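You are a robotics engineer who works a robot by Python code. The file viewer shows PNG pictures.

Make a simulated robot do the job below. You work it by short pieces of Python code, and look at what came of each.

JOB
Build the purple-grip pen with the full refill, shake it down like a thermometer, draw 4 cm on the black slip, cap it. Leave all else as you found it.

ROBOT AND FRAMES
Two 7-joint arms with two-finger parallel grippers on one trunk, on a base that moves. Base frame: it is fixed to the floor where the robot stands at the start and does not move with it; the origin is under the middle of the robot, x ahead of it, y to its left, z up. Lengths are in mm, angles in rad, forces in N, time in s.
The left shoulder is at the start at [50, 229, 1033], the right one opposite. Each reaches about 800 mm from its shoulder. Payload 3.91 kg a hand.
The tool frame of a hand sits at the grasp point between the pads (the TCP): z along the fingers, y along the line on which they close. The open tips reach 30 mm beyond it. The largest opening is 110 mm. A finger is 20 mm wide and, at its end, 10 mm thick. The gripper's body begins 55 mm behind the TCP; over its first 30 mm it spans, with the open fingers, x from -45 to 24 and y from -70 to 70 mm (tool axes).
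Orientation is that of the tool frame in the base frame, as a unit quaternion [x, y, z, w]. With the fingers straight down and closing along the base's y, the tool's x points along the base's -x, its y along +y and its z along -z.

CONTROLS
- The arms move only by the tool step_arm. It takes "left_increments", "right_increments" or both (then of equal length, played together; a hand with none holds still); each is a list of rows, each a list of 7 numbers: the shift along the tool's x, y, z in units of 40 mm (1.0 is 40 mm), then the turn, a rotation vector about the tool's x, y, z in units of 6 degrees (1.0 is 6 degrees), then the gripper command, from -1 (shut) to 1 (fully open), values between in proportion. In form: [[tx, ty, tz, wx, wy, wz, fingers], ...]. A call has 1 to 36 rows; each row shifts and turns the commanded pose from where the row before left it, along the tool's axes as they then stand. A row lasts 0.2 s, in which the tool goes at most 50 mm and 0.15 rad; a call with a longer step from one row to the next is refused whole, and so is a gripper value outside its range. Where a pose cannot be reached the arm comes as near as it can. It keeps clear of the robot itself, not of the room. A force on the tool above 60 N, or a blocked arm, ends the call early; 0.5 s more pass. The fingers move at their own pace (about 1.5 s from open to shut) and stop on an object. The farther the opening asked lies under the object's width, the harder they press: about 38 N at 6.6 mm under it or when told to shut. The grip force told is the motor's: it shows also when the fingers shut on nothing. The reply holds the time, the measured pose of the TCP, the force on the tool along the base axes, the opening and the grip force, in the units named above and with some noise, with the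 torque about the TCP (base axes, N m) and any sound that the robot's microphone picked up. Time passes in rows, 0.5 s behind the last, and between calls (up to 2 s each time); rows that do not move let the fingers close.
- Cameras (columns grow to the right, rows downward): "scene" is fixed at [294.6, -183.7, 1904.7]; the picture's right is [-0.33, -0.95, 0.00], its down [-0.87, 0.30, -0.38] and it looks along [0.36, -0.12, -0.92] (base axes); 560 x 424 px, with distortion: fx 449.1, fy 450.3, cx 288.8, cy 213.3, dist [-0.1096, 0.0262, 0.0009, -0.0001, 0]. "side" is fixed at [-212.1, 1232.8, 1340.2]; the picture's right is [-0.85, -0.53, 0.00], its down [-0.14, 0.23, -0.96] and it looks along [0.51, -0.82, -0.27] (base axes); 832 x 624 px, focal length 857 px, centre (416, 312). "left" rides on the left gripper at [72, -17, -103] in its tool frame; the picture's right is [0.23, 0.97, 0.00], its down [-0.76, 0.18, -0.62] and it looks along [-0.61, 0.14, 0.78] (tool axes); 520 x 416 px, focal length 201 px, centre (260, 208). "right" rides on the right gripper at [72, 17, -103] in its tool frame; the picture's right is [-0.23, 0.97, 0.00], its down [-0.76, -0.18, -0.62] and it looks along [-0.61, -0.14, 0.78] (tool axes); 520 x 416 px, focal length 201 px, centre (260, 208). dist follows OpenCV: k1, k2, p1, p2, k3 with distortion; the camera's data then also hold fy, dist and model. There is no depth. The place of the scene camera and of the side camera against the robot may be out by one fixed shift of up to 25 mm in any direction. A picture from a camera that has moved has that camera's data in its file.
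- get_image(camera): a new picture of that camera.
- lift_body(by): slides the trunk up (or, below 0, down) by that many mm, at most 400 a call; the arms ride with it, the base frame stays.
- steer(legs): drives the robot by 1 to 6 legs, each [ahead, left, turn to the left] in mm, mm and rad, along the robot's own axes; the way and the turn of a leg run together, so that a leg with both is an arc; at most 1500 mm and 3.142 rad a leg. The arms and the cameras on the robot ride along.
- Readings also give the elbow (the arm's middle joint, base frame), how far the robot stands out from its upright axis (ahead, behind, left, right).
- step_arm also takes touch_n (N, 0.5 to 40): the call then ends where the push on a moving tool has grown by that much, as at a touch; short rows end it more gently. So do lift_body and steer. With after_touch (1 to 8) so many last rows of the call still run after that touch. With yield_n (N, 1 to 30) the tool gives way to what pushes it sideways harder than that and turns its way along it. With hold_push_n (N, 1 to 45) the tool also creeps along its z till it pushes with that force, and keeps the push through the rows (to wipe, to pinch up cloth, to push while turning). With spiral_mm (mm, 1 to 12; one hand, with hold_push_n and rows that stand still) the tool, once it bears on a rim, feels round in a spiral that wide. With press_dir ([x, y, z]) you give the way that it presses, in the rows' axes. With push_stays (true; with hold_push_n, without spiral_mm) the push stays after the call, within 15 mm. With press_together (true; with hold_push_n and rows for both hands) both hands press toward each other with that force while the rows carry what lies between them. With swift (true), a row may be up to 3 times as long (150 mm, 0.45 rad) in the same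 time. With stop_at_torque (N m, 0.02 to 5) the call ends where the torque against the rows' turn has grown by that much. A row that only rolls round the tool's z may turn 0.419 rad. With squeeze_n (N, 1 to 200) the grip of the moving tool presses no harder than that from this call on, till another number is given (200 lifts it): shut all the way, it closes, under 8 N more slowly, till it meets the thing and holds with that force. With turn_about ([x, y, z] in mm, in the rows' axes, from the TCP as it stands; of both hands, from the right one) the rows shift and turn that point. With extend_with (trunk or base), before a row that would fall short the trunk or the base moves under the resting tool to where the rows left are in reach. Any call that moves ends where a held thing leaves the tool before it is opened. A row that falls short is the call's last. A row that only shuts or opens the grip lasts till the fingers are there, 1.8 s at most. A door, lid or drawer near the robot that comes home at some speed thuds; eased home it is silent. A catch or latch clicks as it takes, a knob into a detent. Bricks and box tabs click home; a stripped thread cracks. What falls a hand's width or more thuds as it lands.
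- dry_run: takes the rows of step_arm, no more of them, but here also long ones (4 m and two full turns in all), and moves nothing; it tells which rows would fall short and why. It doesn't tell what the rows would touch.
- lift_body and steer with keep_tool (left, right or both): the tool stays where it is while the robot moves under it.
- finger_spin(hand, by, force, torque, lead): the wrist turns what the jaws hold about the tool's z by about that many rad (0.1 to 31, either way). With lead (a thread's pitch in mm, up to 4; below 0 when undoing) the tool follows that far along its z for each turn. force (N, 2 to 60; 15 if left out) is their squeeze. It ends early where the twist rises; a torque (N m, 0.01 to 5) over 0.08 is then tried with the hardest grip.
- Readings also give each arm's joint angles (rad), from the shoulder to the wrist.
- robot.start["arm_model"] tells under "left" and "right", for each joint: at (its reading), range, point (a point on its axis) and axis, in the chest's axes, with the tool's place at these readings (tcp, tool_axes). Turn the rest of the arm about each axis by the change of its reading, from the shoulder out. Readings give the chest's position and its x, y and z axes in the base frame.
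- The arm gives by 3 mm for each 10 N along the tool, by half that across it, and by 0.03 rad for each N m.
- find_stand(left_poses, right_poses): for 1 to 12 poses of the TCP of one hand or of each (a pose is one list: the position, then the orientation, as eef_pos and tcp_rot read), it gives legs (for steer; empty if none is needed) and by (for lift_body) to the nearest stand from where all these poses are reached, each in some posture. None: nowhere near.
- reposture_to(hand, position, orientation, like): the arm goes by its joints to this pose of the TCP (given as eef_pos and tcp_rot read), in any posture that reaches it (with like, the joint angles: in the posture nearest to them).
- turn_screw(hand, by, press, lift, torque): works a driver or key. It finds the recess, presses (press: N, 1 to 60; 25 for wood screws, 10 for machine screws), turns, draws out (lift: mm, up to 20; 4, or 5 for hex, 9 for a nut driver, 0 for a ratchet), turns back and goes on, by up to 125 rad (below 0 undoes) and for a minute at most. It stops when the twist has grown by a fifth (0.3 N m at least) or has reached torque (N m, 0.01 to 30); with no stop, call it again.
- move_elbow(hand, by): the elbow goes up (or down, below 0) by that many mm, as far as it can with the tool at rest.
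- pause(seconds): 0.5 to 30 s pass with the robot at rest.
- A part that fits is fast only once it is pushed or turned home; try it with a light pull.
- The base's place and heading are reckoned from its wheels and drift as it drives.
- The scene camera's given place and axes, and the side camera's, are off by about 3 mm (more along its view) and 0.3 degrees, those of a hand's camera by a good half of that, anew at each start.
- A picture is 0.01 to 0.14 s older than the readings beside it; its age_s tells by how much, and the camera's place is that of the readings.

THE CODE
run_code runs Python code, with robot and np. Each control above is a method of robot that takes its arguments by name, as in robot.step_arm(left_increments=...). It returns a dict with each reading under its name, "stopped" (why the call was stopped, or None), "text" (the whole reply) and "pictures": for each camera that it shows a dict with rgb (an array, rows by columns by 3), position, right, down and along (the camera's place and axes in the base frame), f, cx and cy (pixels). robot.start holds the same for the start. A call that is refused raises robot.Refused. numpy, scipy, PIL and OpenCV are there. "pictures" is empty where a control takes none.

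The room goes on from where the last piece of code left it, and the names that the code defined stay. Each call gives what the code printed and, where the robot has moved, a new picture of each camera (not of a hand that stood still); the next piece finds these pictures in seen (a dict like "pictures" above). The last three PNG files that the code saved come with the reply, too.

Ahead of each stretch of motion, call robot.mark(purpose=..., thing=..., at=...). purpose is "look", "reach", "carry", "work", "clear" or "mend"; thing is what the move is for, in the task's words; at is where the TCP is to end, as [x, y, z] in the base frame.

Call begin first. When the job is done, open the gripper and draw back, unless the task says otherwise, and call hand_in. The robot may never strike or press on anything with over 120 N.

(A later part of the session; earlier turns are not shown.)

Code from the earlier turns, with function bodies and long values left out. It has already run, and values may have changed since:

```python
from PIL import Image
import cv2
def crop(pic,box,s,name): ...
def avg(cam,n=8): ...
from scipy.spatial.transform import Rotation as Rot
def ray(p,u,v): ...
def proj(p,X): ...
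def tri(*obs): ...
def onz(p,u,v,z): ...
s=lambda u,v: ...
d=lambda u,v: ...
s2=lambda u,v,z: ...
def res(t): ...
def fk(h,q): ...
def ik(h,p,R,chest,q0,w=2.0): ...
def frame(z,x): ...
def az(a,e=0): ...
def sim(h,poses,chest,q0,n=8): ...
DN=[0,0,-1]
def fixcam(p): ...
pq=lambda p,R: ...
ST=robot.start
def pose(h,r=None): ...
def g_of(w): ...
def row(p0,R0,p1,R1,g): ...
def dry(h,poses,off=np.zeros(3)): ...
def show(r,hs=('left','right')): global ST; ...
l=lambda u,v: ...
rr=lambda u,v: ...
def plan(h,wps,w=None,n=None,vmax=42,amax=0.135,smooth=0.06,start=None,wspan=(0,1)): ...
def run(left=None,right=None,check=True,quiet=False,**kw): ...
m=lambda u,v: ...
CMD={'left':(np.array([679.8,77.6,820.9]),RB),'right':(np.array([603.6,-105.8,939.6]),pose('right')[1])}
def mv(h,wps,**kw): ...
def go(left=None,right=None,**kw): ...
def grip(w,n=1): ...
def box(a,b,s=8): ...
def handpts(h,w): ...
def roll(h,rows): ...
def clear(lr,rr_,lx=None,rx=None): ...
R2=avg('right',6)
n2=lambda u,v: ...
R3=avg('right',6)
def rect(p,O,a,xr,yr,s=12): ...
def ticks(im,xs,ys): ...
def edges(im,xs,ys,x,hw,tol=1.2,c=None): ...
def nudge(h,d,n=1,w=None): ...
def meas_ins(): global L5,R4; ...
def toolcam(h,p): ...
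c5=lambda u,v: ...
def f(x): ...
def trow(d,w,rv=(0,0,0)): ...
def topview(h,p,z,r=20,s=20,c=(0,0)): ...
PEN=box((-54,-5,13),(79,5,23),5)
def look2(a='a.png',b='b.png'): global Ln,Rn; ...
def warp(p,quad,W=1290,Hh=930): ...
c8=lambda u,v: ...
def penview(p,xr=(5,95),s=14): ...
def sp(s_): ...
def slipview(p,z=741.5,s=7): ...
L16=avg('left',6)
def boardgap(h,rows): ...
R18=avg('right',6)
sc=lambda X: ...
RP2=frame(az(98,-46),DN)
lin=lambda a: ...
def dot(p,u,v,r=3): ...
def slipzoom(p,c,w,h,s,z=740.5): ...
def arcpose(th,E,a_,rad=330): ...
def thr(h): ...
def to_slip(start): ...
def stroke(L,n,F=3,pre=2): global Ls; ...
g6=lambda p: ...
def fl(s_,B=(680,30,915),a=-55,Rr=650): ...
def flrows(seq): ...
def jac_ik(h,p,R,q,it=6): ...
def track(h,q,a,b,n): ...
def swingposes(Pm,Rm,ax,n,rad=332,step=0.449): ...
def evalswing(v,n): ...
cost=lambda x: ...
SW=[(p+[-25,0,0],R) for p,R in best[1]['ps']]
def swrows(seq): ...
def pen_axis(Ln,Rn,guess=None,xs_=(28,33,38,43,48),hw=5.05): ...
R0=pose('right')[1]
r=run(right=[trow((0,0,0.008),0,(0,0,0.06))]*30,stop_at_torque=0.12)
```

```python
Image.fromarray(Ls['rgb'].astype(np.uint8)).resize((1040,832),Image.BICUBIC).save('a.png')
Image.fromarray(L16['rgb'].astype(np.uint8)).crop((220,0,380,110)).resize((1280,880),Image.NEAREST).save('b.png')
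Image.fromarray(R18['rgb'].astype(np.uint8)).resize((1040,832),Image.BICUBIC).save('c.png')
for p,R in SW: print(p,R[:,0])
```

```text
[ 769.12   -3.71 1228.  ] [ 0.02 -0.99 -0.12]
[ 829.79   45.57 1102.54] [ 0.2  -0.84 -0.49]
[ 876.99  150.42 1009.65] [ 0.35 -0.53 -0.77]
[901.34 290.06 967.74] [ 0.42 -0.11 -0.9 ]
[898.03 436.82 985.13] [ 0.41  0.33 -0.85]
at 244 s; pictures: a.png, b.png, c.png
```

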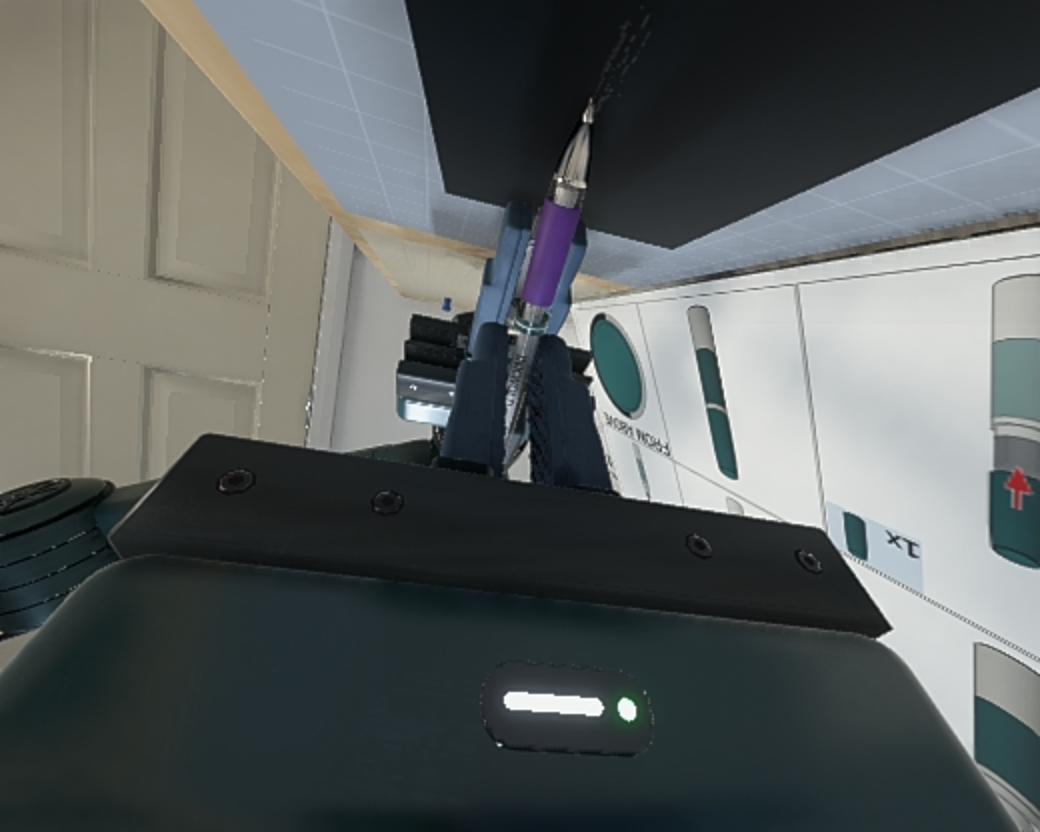

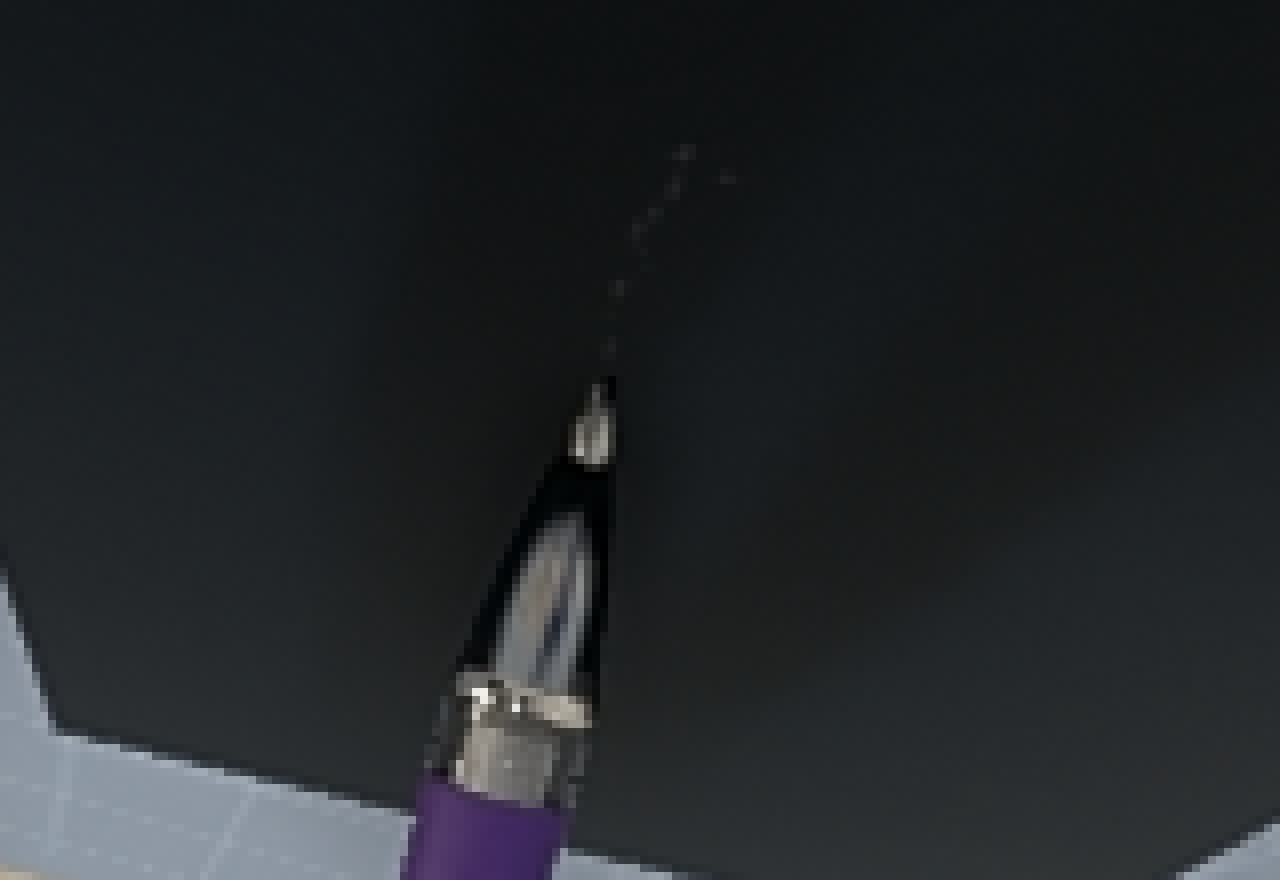

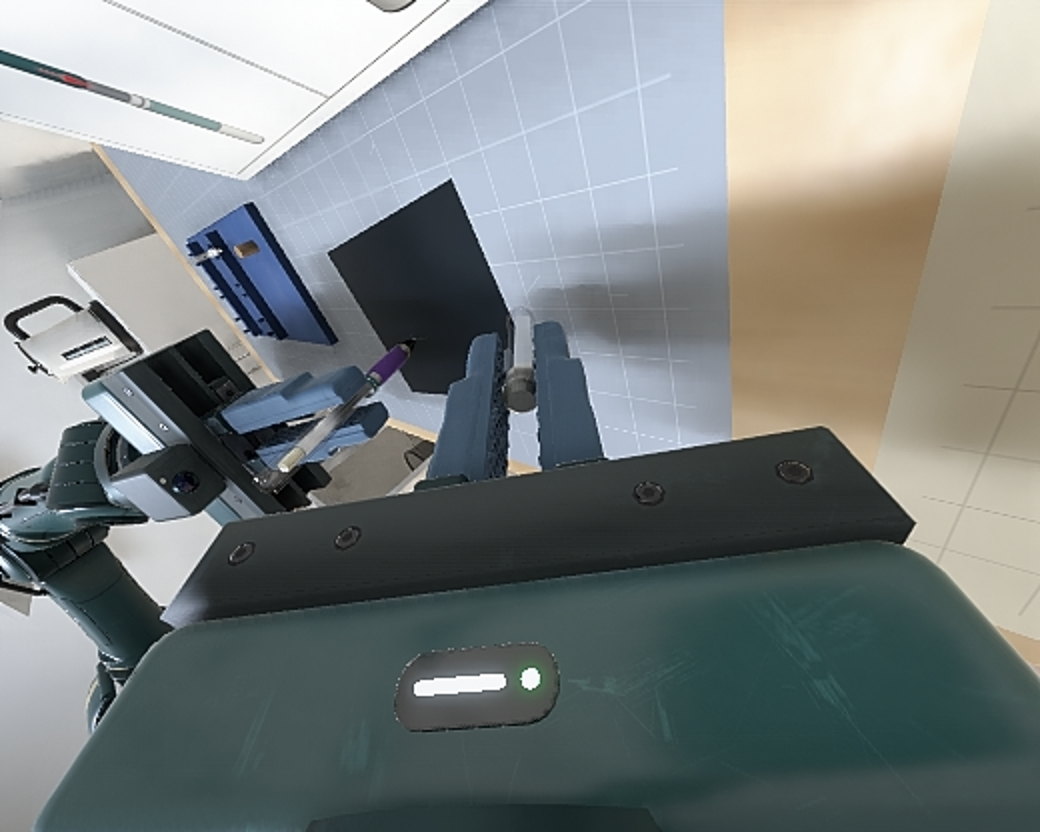

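```python
np.set_printoptions(linewidth=250)
g=Ls['rgb'].mean(2)
print(np.round(g[0:50,296:330]).astype(int))
print('mat',Ls['rgb'][20:40,170:195].mean((0,1)),Ls['rgb'][105:115,225:235].mean((0,1)))
Image.fromarray(np.clip(Ls['rgb']*2.5,0,255).astype(np.uint8)).crop((280,0,340,65)).resize((960,1040),Image.NEAREST).save('a.png')
Image.fromarray(np.clip(Rn['rgb']*2,0,255).astype(np.uint8)).crop((315,55,375,100)).resize((1080,810),Image.NEAREST).save('b.png')
```

```text
[[16 16 16 ... 17 17 18]
 [16 16 15 ... 17 18 18]
 [16 16 15 ... 18 18 18]
 ...
 [20 23 19 ... 25 24 24]
 [25 31 20 ... 25 24 24]
 [34 19 17 ... 25 24 24]]
mat [137.21 147.88 160.76] [112.84 120.76 129.6 ]
at 244 s; pictures: a.png, b.png
```

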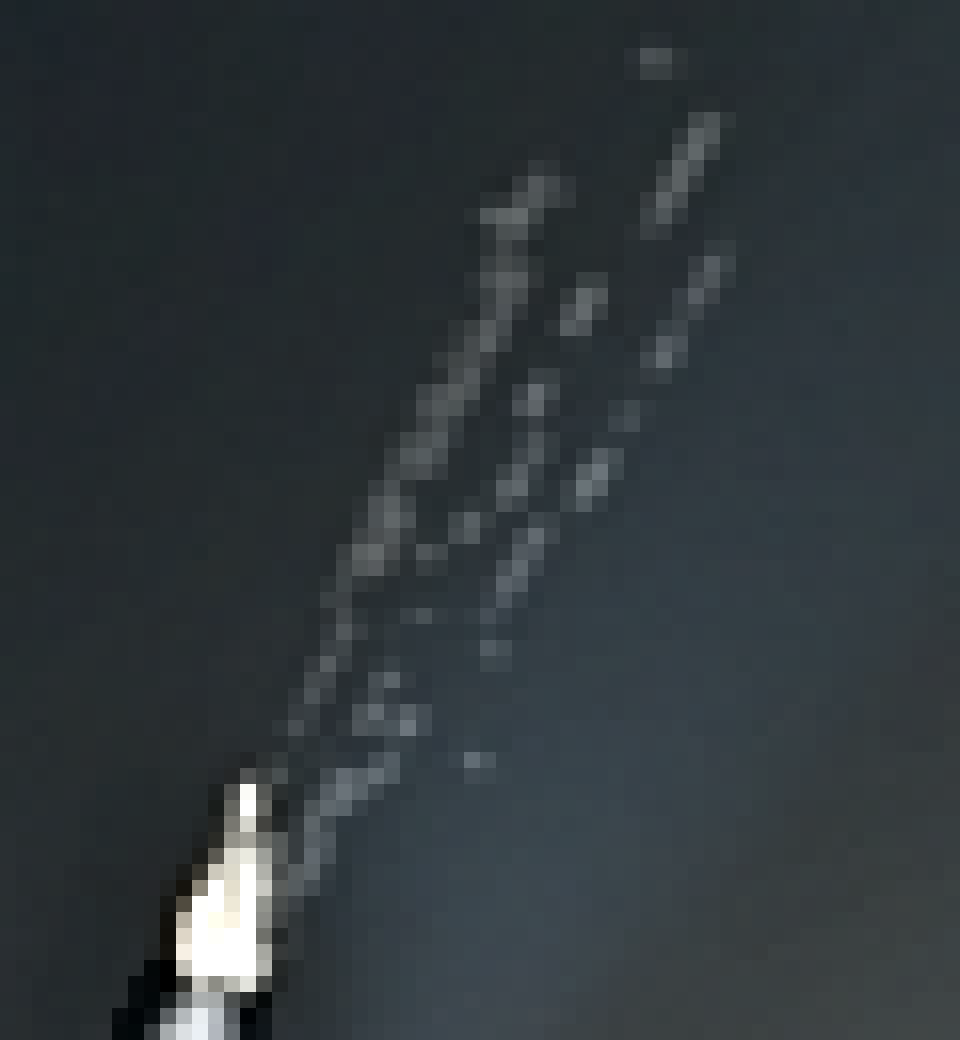

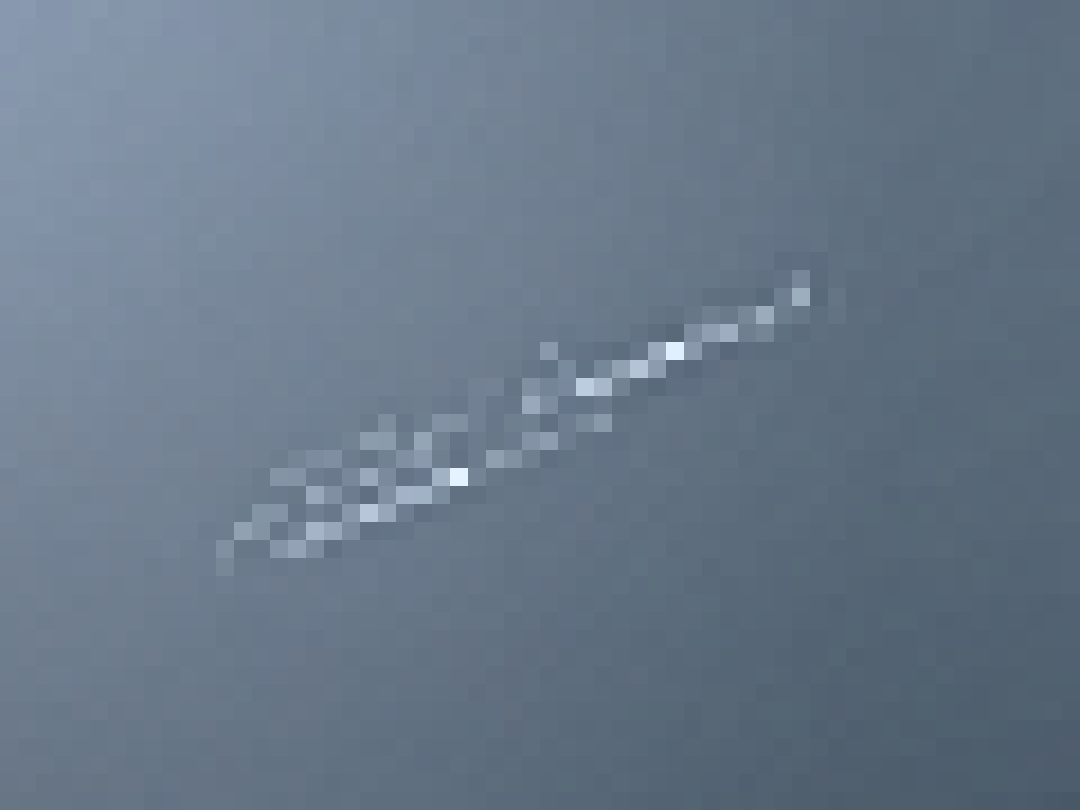

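```python
crop(R2,(60,20,460,260),3,'a.png')
crop(R3,(60,20,460,260),3,'b.png')
S=avg('scene',20)
crop(S,(325,0,480,145),8,'c.png')
```

```text
at 244 s; pictures: a.png, b.png, c.png
```

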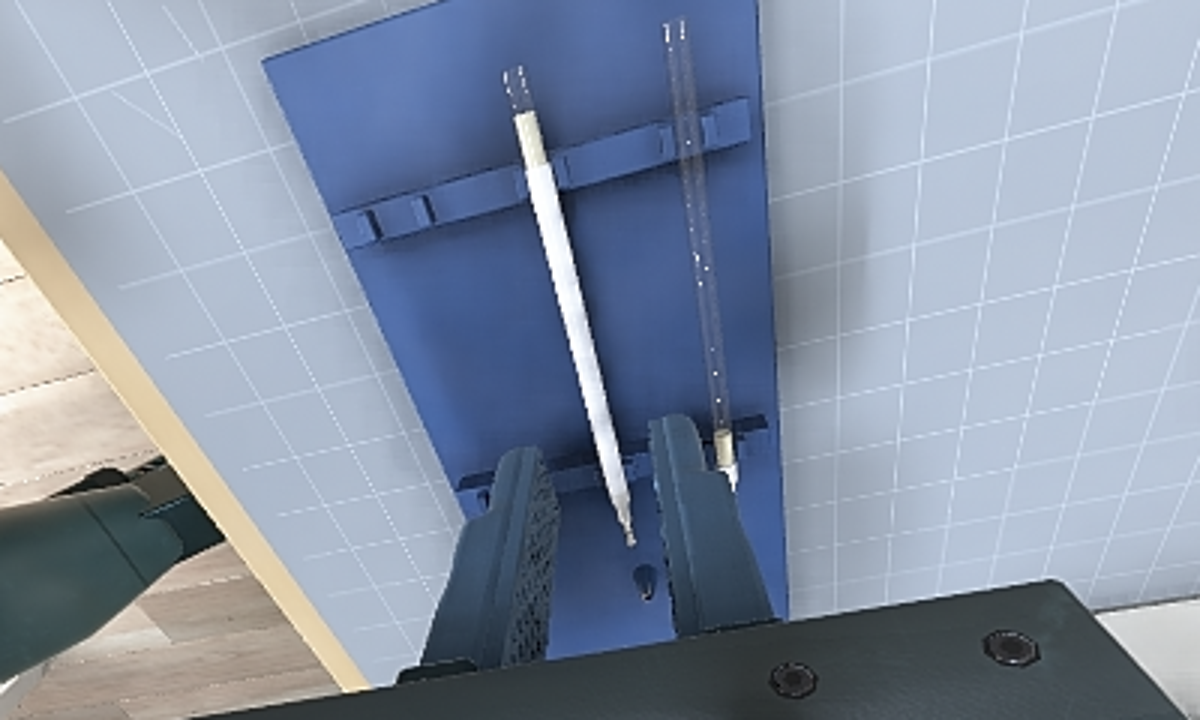

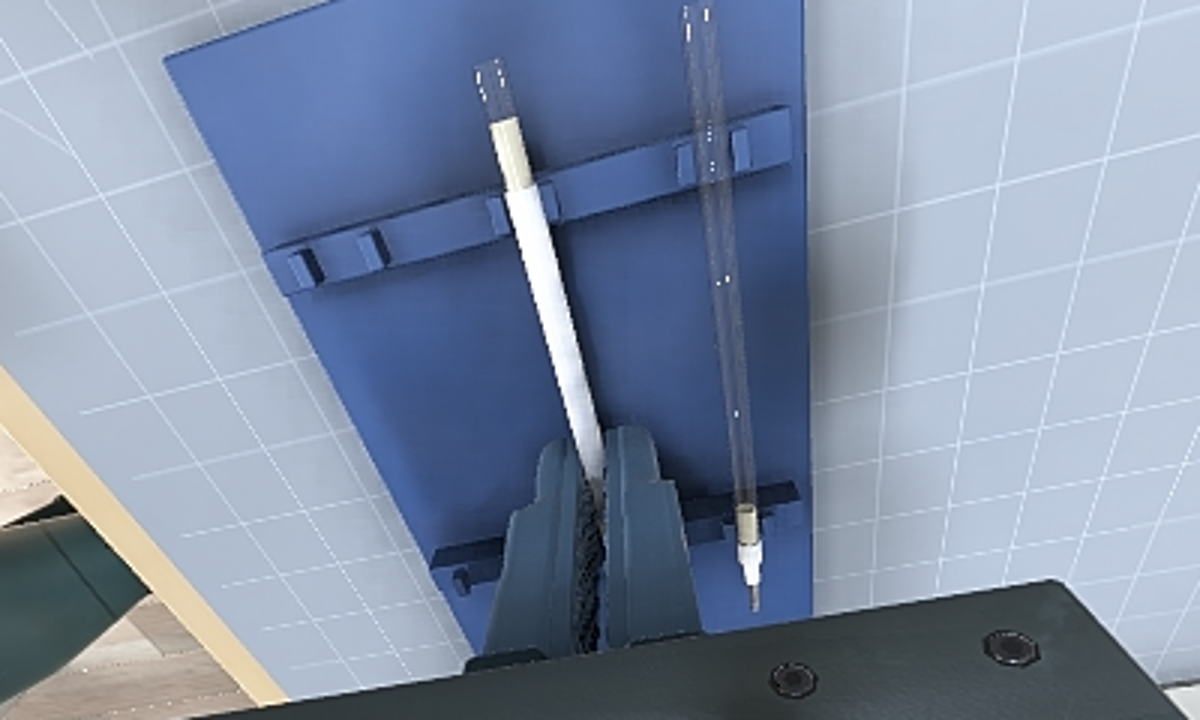

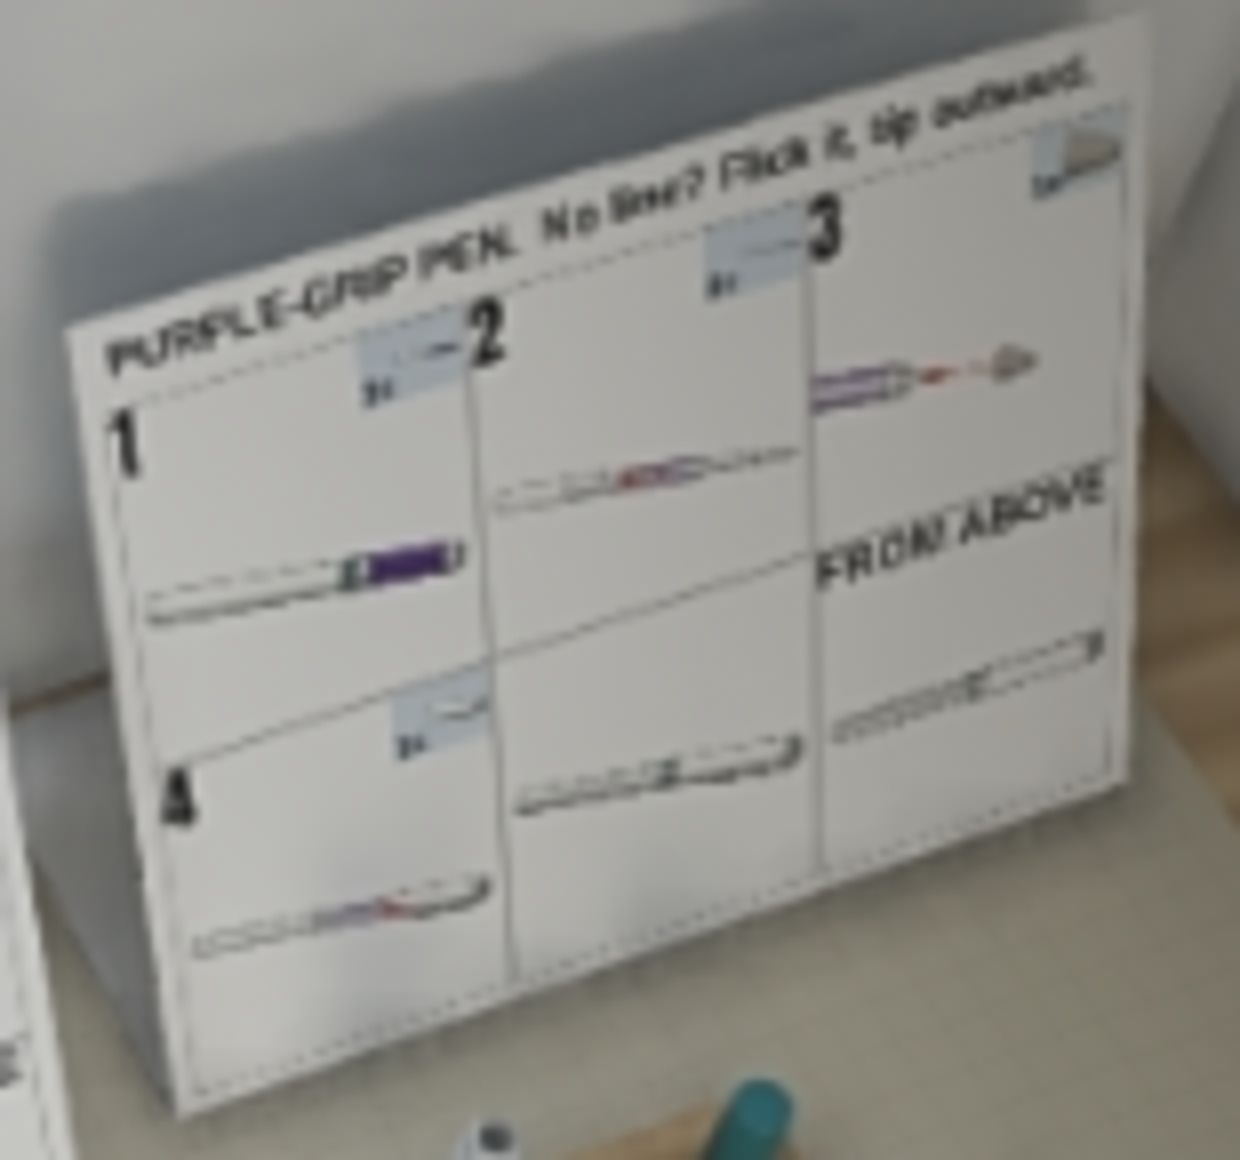

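```python
crop(R2,(250,160,290,210),20,'a.png')
ims=[]
for k in ['L8','L9','L10','L11','L13','L14','L15','L16','L22','La','Lb','Lz','Ls','Ln']:
    im=penview(globals()[k],xr=(5,85),s=12)
    im=np.array(im)[50:190].copy(); cv2.putText(im,k,(5,20),0,0.7,(255,255,0),2); ims.append(im)
Image.fromarray(np.vstack(ims[:7])).save('b.png');Image.fromarray(np.vstack(ims[7:])).save('c.png')
```

```text
at 244 s; pictures: a.png, b.png, c.png
```

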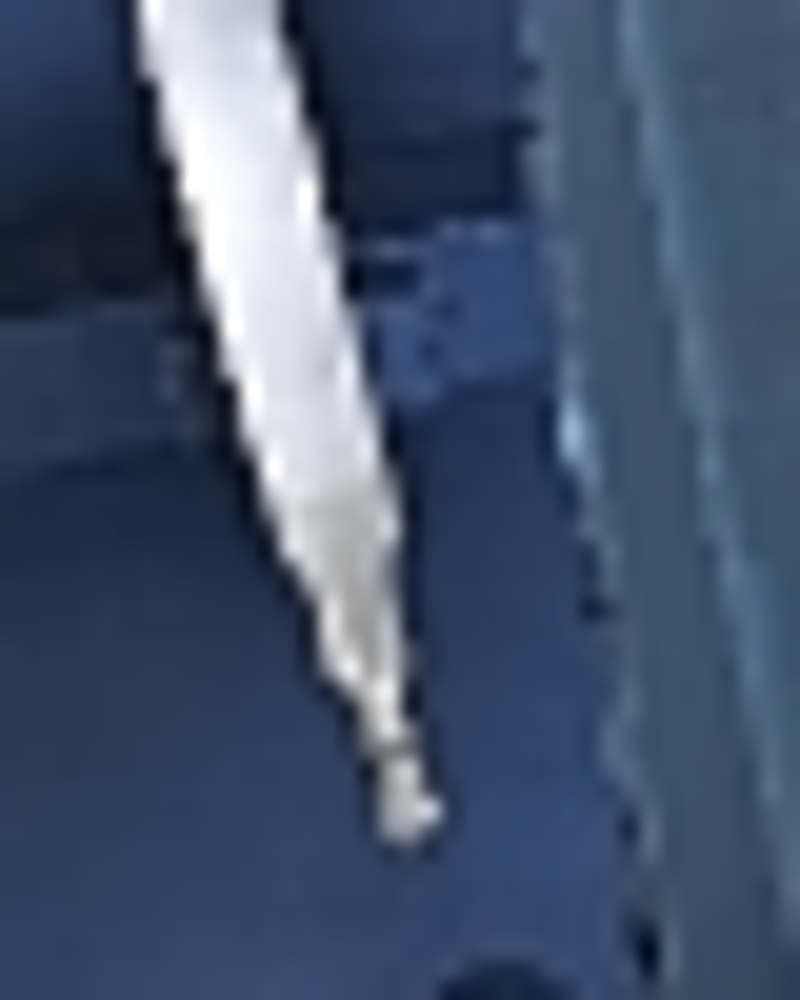

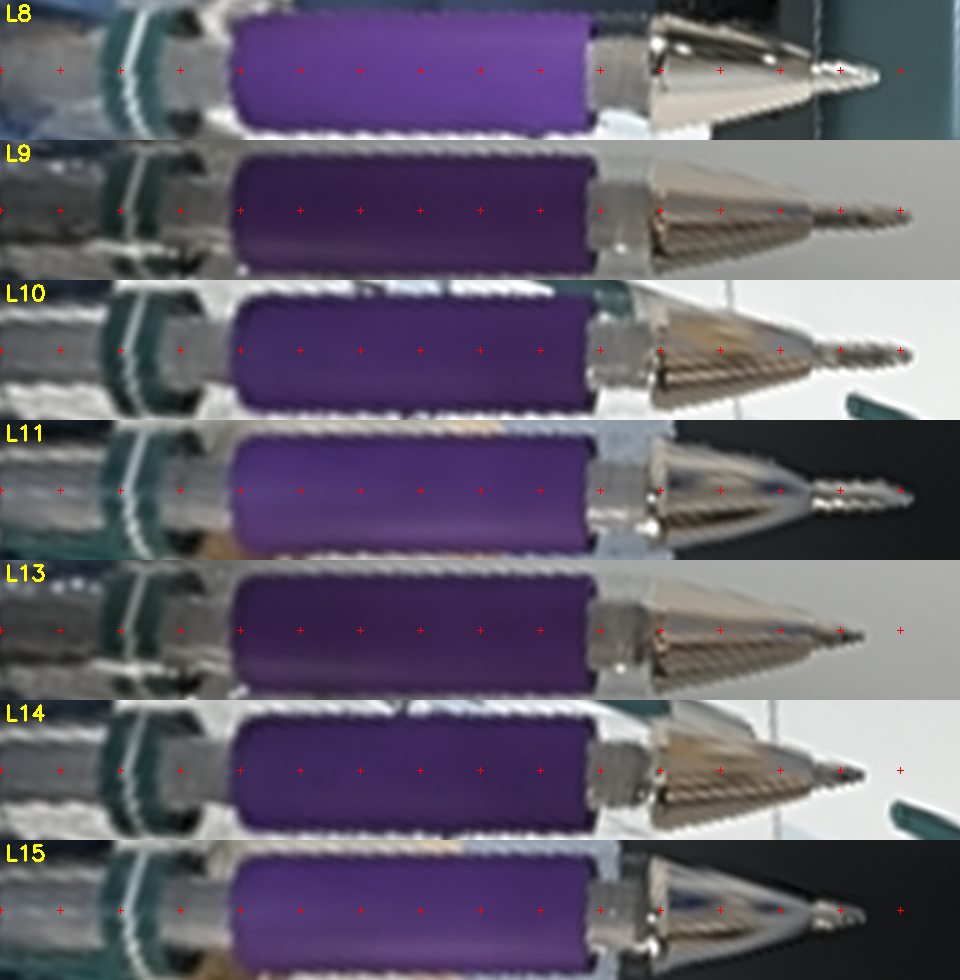

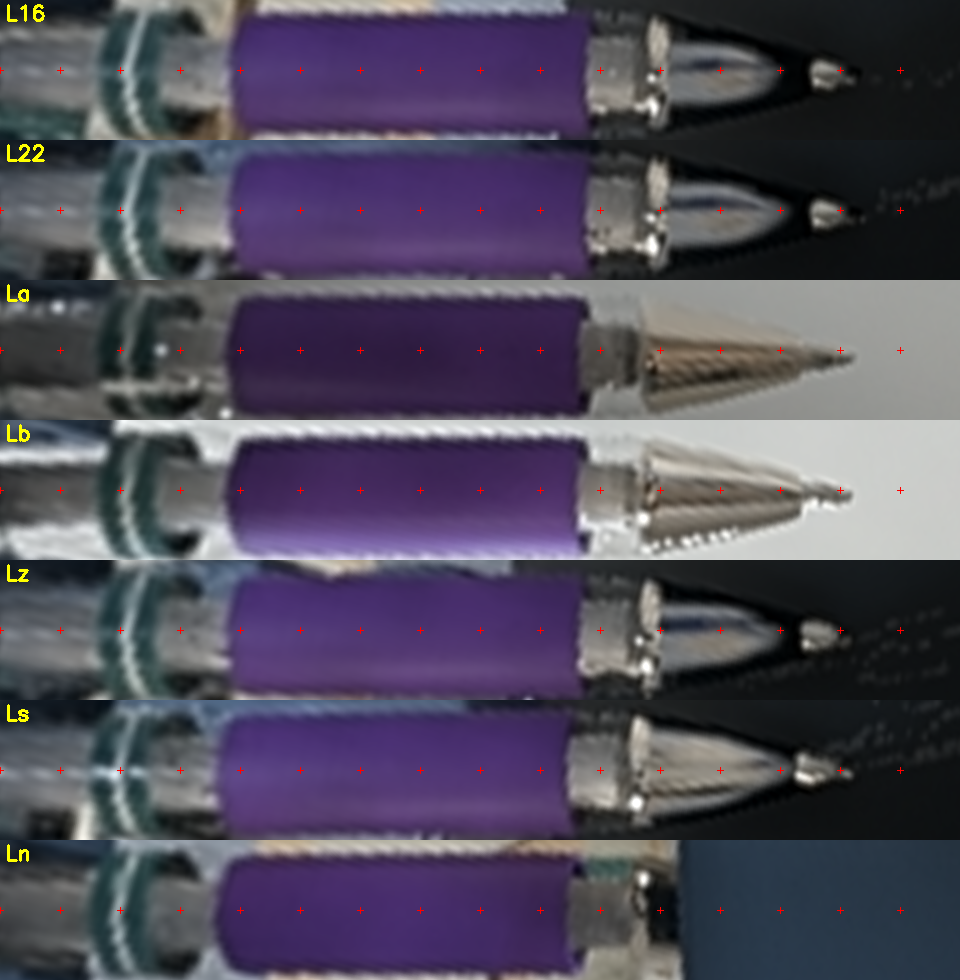

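```python
ims=[]
for k in ['L3','L4','L5','L6','L8','L13','Lb']:
    im=penview(globals()[k],xr=(40,90),s=20)
    im=np.array(im)[60:340].copy(); cv2.putText(im,k,(5,20),0,0.7,(255,255,0),2); ims.append(im)
Image.fromarray(np.vstack(ims[:4])).save('a.png');Image.fromarray(np.vstack(ims[4:])).save('b.png')
W=Image.new('RGB',(1200,800))
for i,k in enumerate(['R5','R6','R7','R8','R9','R4']):
    W.paste(Image.fromarray(globals()[k]['rgb'].astype(np.uint8)).crop((225,120,305,200)).resize((400,400),Image.BICUBIC),(400*(i%3),400*(i//3)))
W.save('c.png')
```

```text
at 244 s; pictures: a.png, b.png, c.png
```

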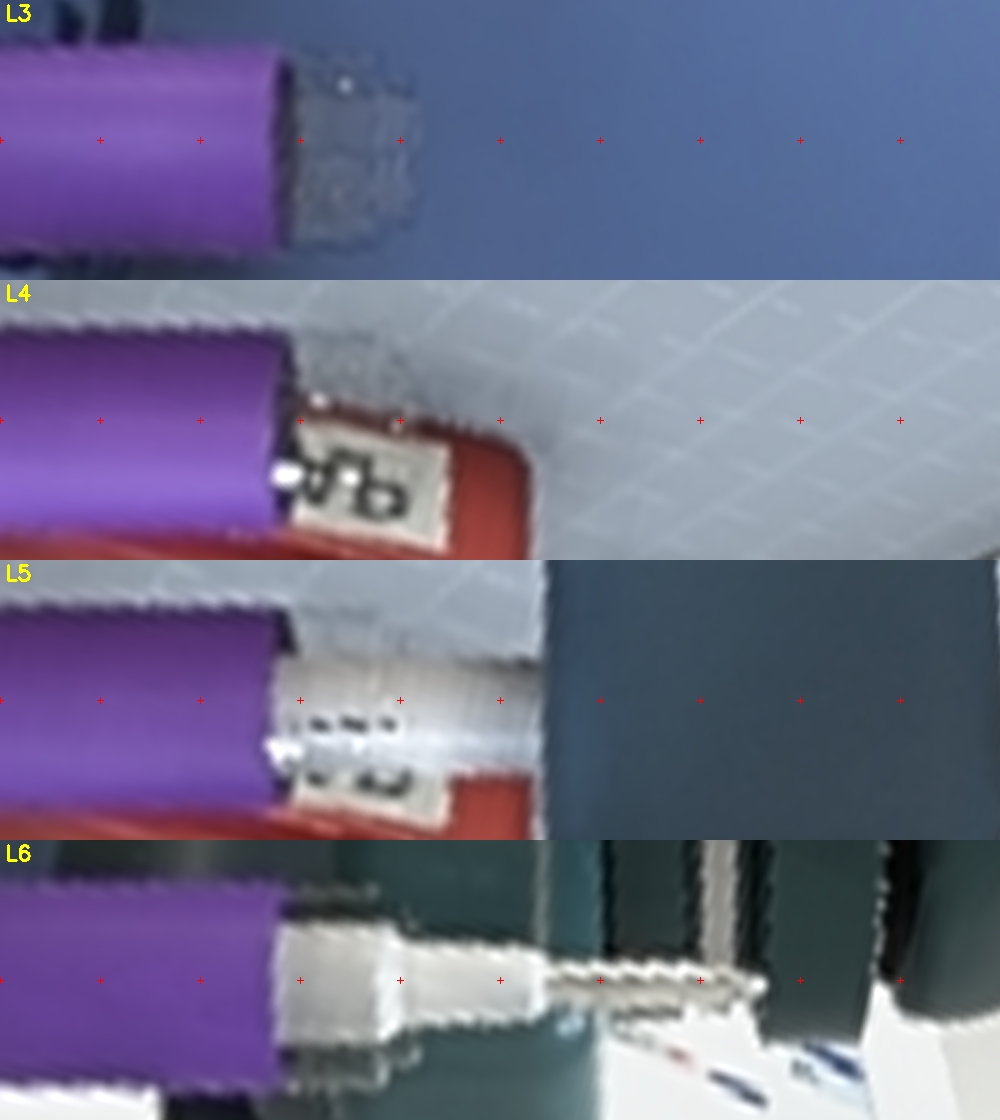

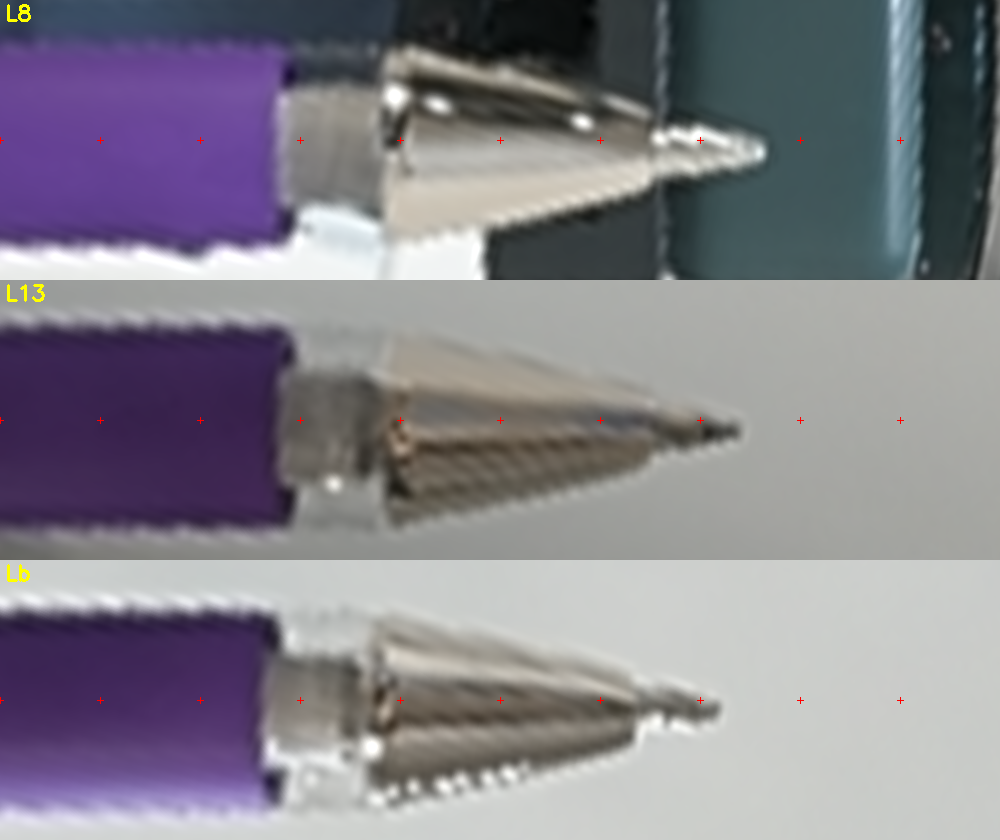

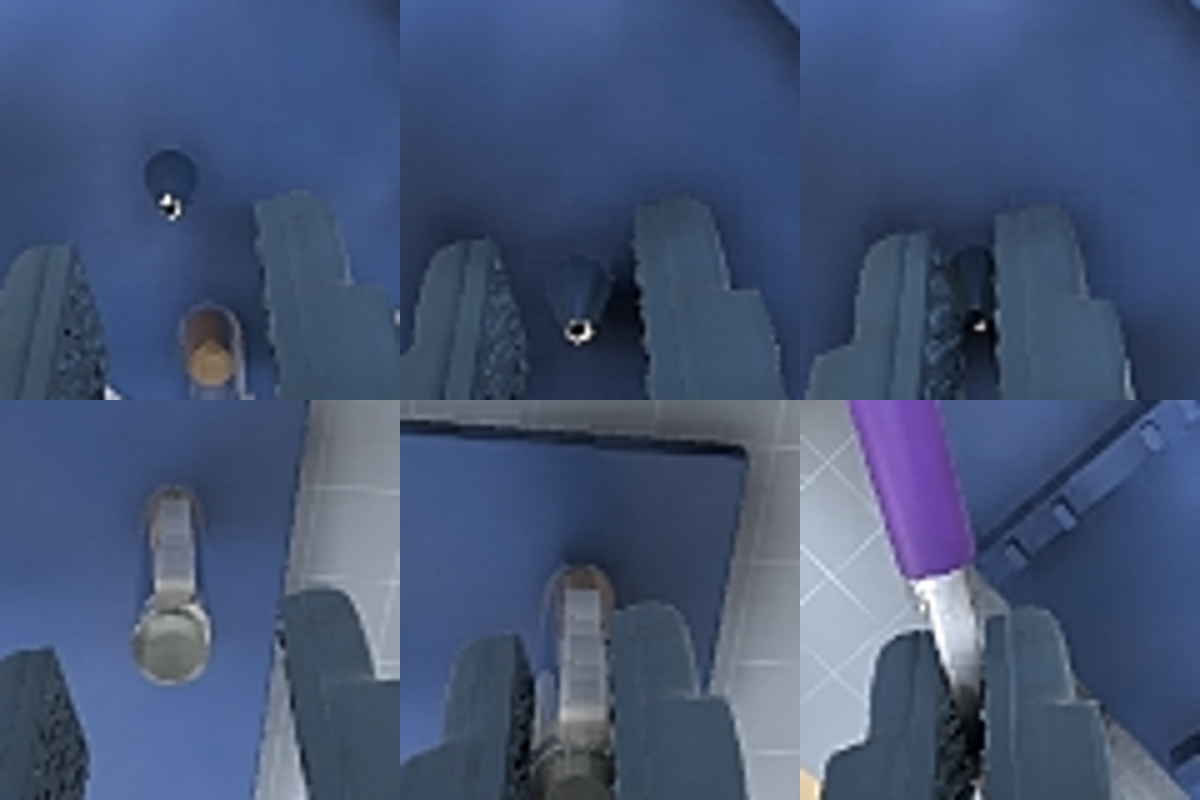

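```python
CMD['right']=pose('right'); CMD['left']=pose('left')
pR,RR=CMD['right']
robot.mark(purpose='clear',thing='nose cone',at=(pR+[0,0,45]).tolist())
r=run(right=grip(24,1),quiet=True)
CMD['right']=pose('right'); CMD['left']=pose('left'); pR,RR=CMD['right']
HOV=np.array([703,-285,830.])
rr=mv('right',[(pR+[0,0,45],RR),(pR+[10,-90,50],frame(DN,az(-20))),(HOV,RP2)],w=0,wspan=(0.4,1),smooth=0.02)
print(len(rr)); clear([],rr,PEN,None); boardgap('right',rr)
print(robot.dry_run(right_increments=rr)['text'])
```

```text
t 245.2 stopped None
  right [663.6, -65.3, 940.8] [1.0, 0.016, 0.0, -0.005] F [-0.1, -0.1, 0.7] T [0.02, 0.04, 0.02] w 23.9 gf 0.0 q [1.55, 0.59, -1.426, 1.787, -1.555, 1.695, 1.168]
  * left_mean force [0.53, -0.68, -1.13]
  * right_mean force [-0.61, 0.68, 1.34]
  * right joints allow a turn about the tool's z of [1.745, -4.014]
16
gap [  5.  19.  27.  39.  63.  72.  82.  96. 111. 122. 133. 146. 161. 174. 183. 186.]
zmin [[797. 797. 797. 797. 797. 797. 797. 797. 797. 797. 797. 797. 797. 797. 797. 797.]
 [921. 949. 957. 959. 959. 943. 926. 909. 893. 877. 861. 846. 831. 816. 805. 801.]]
board [161, 175, 178, 180, 181, 170, 159, 148, 139, 132, 120, 107, 95, 85, 77, 75]
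every row is in reach
at 245 s; pictures: scene, right, side
```

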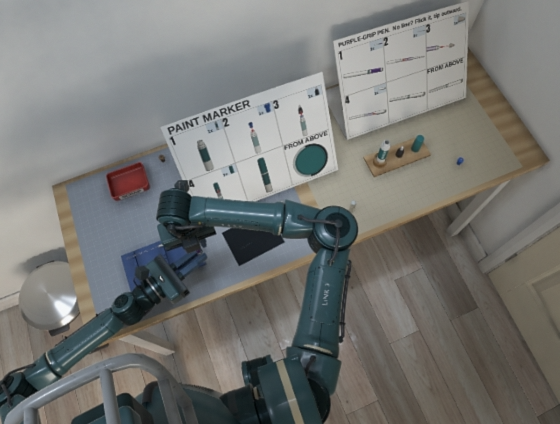

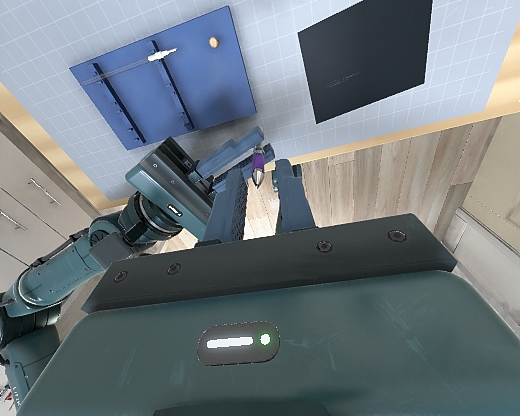

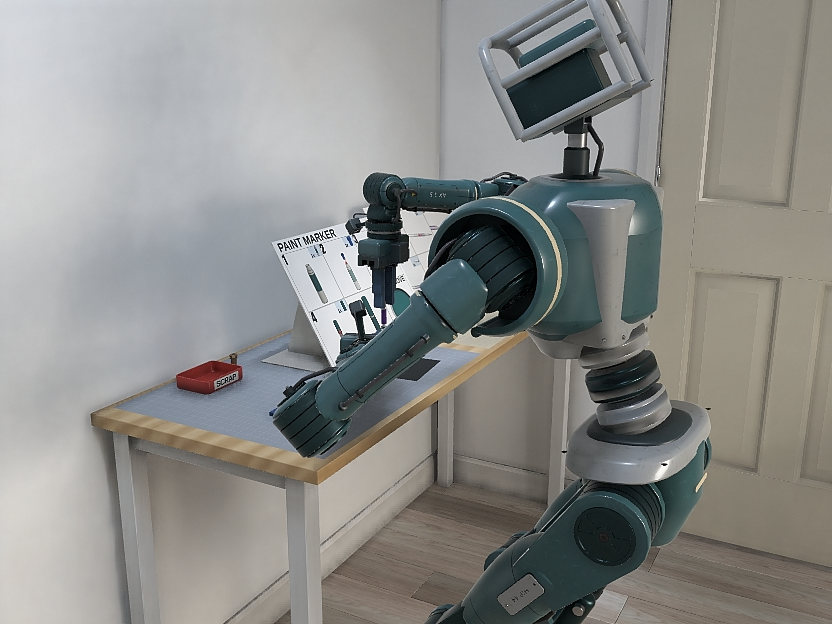

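```python
p0,R0=fl(0)
lr=grip(0,4)+mv('left',[([668,-5,900],frame(az(-62,-2),az(-152))),(p0,R0)],smooth=0.05)
print(len(lr)); clear(lr,rr,PEN,None); boardgap('left',lr)
n=len(lr); rr2=rr+grip(0,n-len(rr))
print(robot.dry_run(left_increments=lr,right_increments=rr2)['text'])
ch=np.array(ST['chest position']); q=np.array(ST['left_joint angles'])
q1=sim('left',[('mid',[668,-5,900],frame(az(-62,-2),az(-152))),('f0',)+fl(0),('f149',)+fl(149),('f298',)+fl(298),('f447',)+fl(447)]+[('sw%d'%i,)+SW[i] for i in range(5)],ch,q)
print(robot.start['arm_model']['left'])
```

```text
30
gap [  5.  19.  27.  39.  62.  73.  86. 103. 120. 134. 149. 166. 184. 204. 220. 224. 224. 224. 224. 225. 226. 229. 231. 235. 240. 246. 252. 258. 264. 265.]
zmin [[797. 797. 797. 797. 798. 801. 802. 800. 798. 798. 799. 801. 804. 809. 816. 823. 831. 831. 831. 832. 834. 837. 833. 826. 819. 815. 811. 810. 810. 810.]
 [921. 949. 957. 959. 959. 943. 926. 909. 893. 877. 861. 846. 831. 816. 805. 801. 801. 801. 801. 801. 801. 801. 801. 801. 801. 801. 801. 801. 801. 801.]]
board [105, 105, 105, 105, 105, 107, 110, 114, 120, 126, 134, 143, 152, 144, 138, 133, 128, 125, 123, 122, 123, 125, 128, 132, 135, 133, 132, 132, 133, 133]
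every row is in reach
left mid [ 1.01  0.64 -1.55  1.93  2.23  0.25  0.4 ] err 0.0 max 0.0 elbow [487. 445. 955.]
left f0 [ 1.42  0.66 -2.02  2.    2.11  0.64 -0.79] err 0.0 max 0.0 elbow [ 518.  451. 1047.]
left f149 [ 1.61  0.78 -1.88  2.18  2.21  0.66 -0.78] err 0.0 max 0.0 elbow [ 500.  479. 1096.]
left f298 [ 1.8   0.94 -1.72  2.31  2.31  0.65 -0.7 ] err 0.0 max 0.0 elbow [ 461.  513. 1135.]
left f447 [ 1.97  1.13 -1.53  2.36  2.4   0.6  -0.56] err 0.0 max 0.0 elbow [ 404.  547. 1152.]
left sw0 [ 1.45  0.15 -1.44  1.58  2.21  1.31 -0.06] err 0.0 max 0.0 elbow [ 574.  301. 1058.]
left sw1 [ 1.38  0.31 -1.68  1.45  2.04  1.21 -0.08] err 0.0 max 0.0 elbow [ 562.  351. 1033.]
left sw2 [ 1.36  0.5  -1.87  1.3   1.88  1.11 -0.09] err 0.0 max 0.0 elbow [ 540.  406. 1029.]
left sw3 [ 1.42  0.7  -2.04  1.17  1.7   1.01 -0.1 ] err 0.0 max 0.0 elbow [ 510.  461. 1046.]
left sw4 [ 1.57  0.91 -2.19  1.08  1.49  0.88 -0.13] err 0.0 max 0.0 elbow [ 469.  510. 1081.]
{'at': [1.33954, 0.8704, -0.97162, 1.7654, 1.49697, -2.0101, 0.83374], 'range': [[-1.15192, 2.96706], [-0.40143, 2.56563], [-2.56563, 2.56563], [0.03491, 2.51327], [-2.86234, 2.86234], [-2.00713, 2.00713], [-3.00197, 3.00197]], 'point': [[50.0, 164.6, 0.0], [50.0, 229.0, 0.0], [108.3, 300.1, -13.7], [259.4, 455.4, -37.7], [333.0, 404.0, 1.8], [457.1, 267.3, 88.5], [457.1, 267.3, 33.5]], 'axis': [[0.0, -1.0, 0.0], [0.2292, 0.0, 0.9734], [-0.6274, -0.7645, 0.1478], [0.2304, -0.3636, -0.9026], [-0.6084, 0.6701, -0.4252], [-0.7404, -0.6722, 0.0001], [0.0001, 0.0, 1.0]], 'slides': [False, False, False, False, False, False, False], 'tcp': [457.1, 267.3, -101.5], 'tool_axes': [[-1.0, -0.0001, 0.0001], [-0.0001, 1.0, 0.0], [-0.0001, 0.0, -1.0]]}
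at 245 s; pictures: scene, side
```

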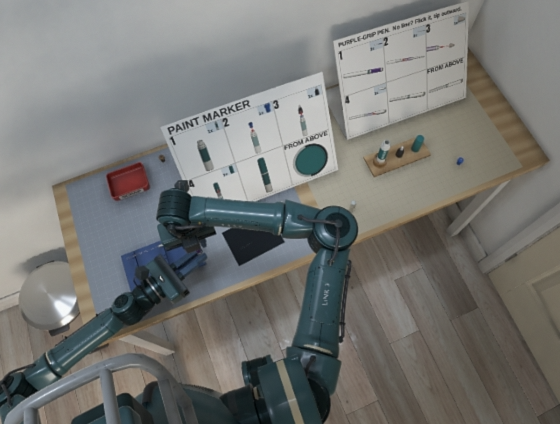

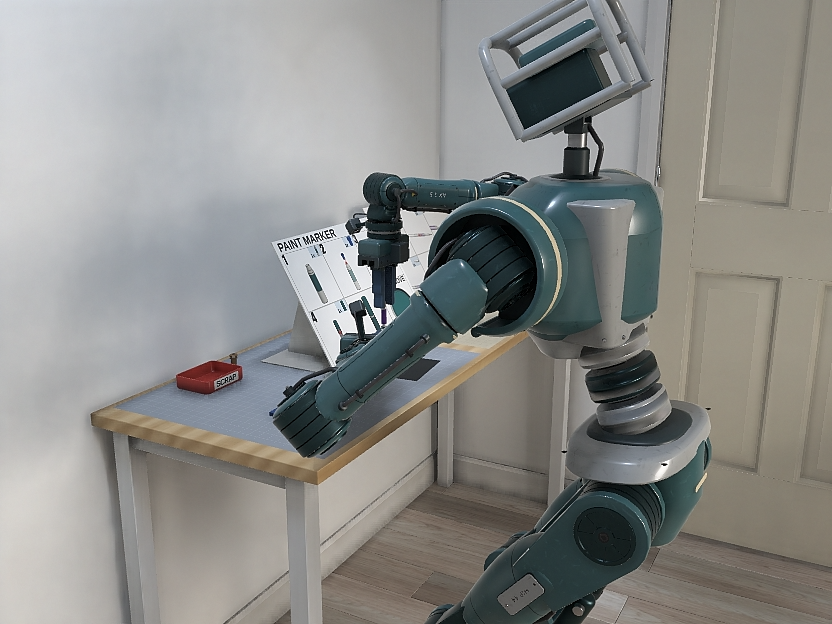

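```python
robot.mark(purpose='carry',thing='pen, to free air for shaking it down',at=p0.tolist())
r=go(lr,rr)
```

```text
t 251.7 stopped None
  left [679.8, 32.2, 912.7] [0.325, 0.627, -0.328, 0.627] F [0.2, -0.3, -0.2] T [-0.02, -0.04, 0.03] w 10.1 gf 38.6 q [1.52, 0.607, -2.15, 1.991, 2.103, 0.726, -0.705]
  right [701.1, -284.3, 829.0] [0.7, -0.607, -0.284, -0.246] F [0.3, -0.5, 0.2] T [0.02, 0.01, 0.01] w 0.0 gf 3.0 q [1.141, 1.042, -1.323, 1.203, -0.944, 1.426, 1.442]
  * left joints allow a turn about the tool's z of [2.443, -4.887]
  * right joints allow a turn about the tool's z of [1.571, -4.538]
   err right [-1.9  0.7 -1. ] [0.14 0.04 0.15]
   err left [-0.2  2.2 -2.3] [-0.22  0.11 -0.02]
at 252 s; pictures: scene, right, left, side
```

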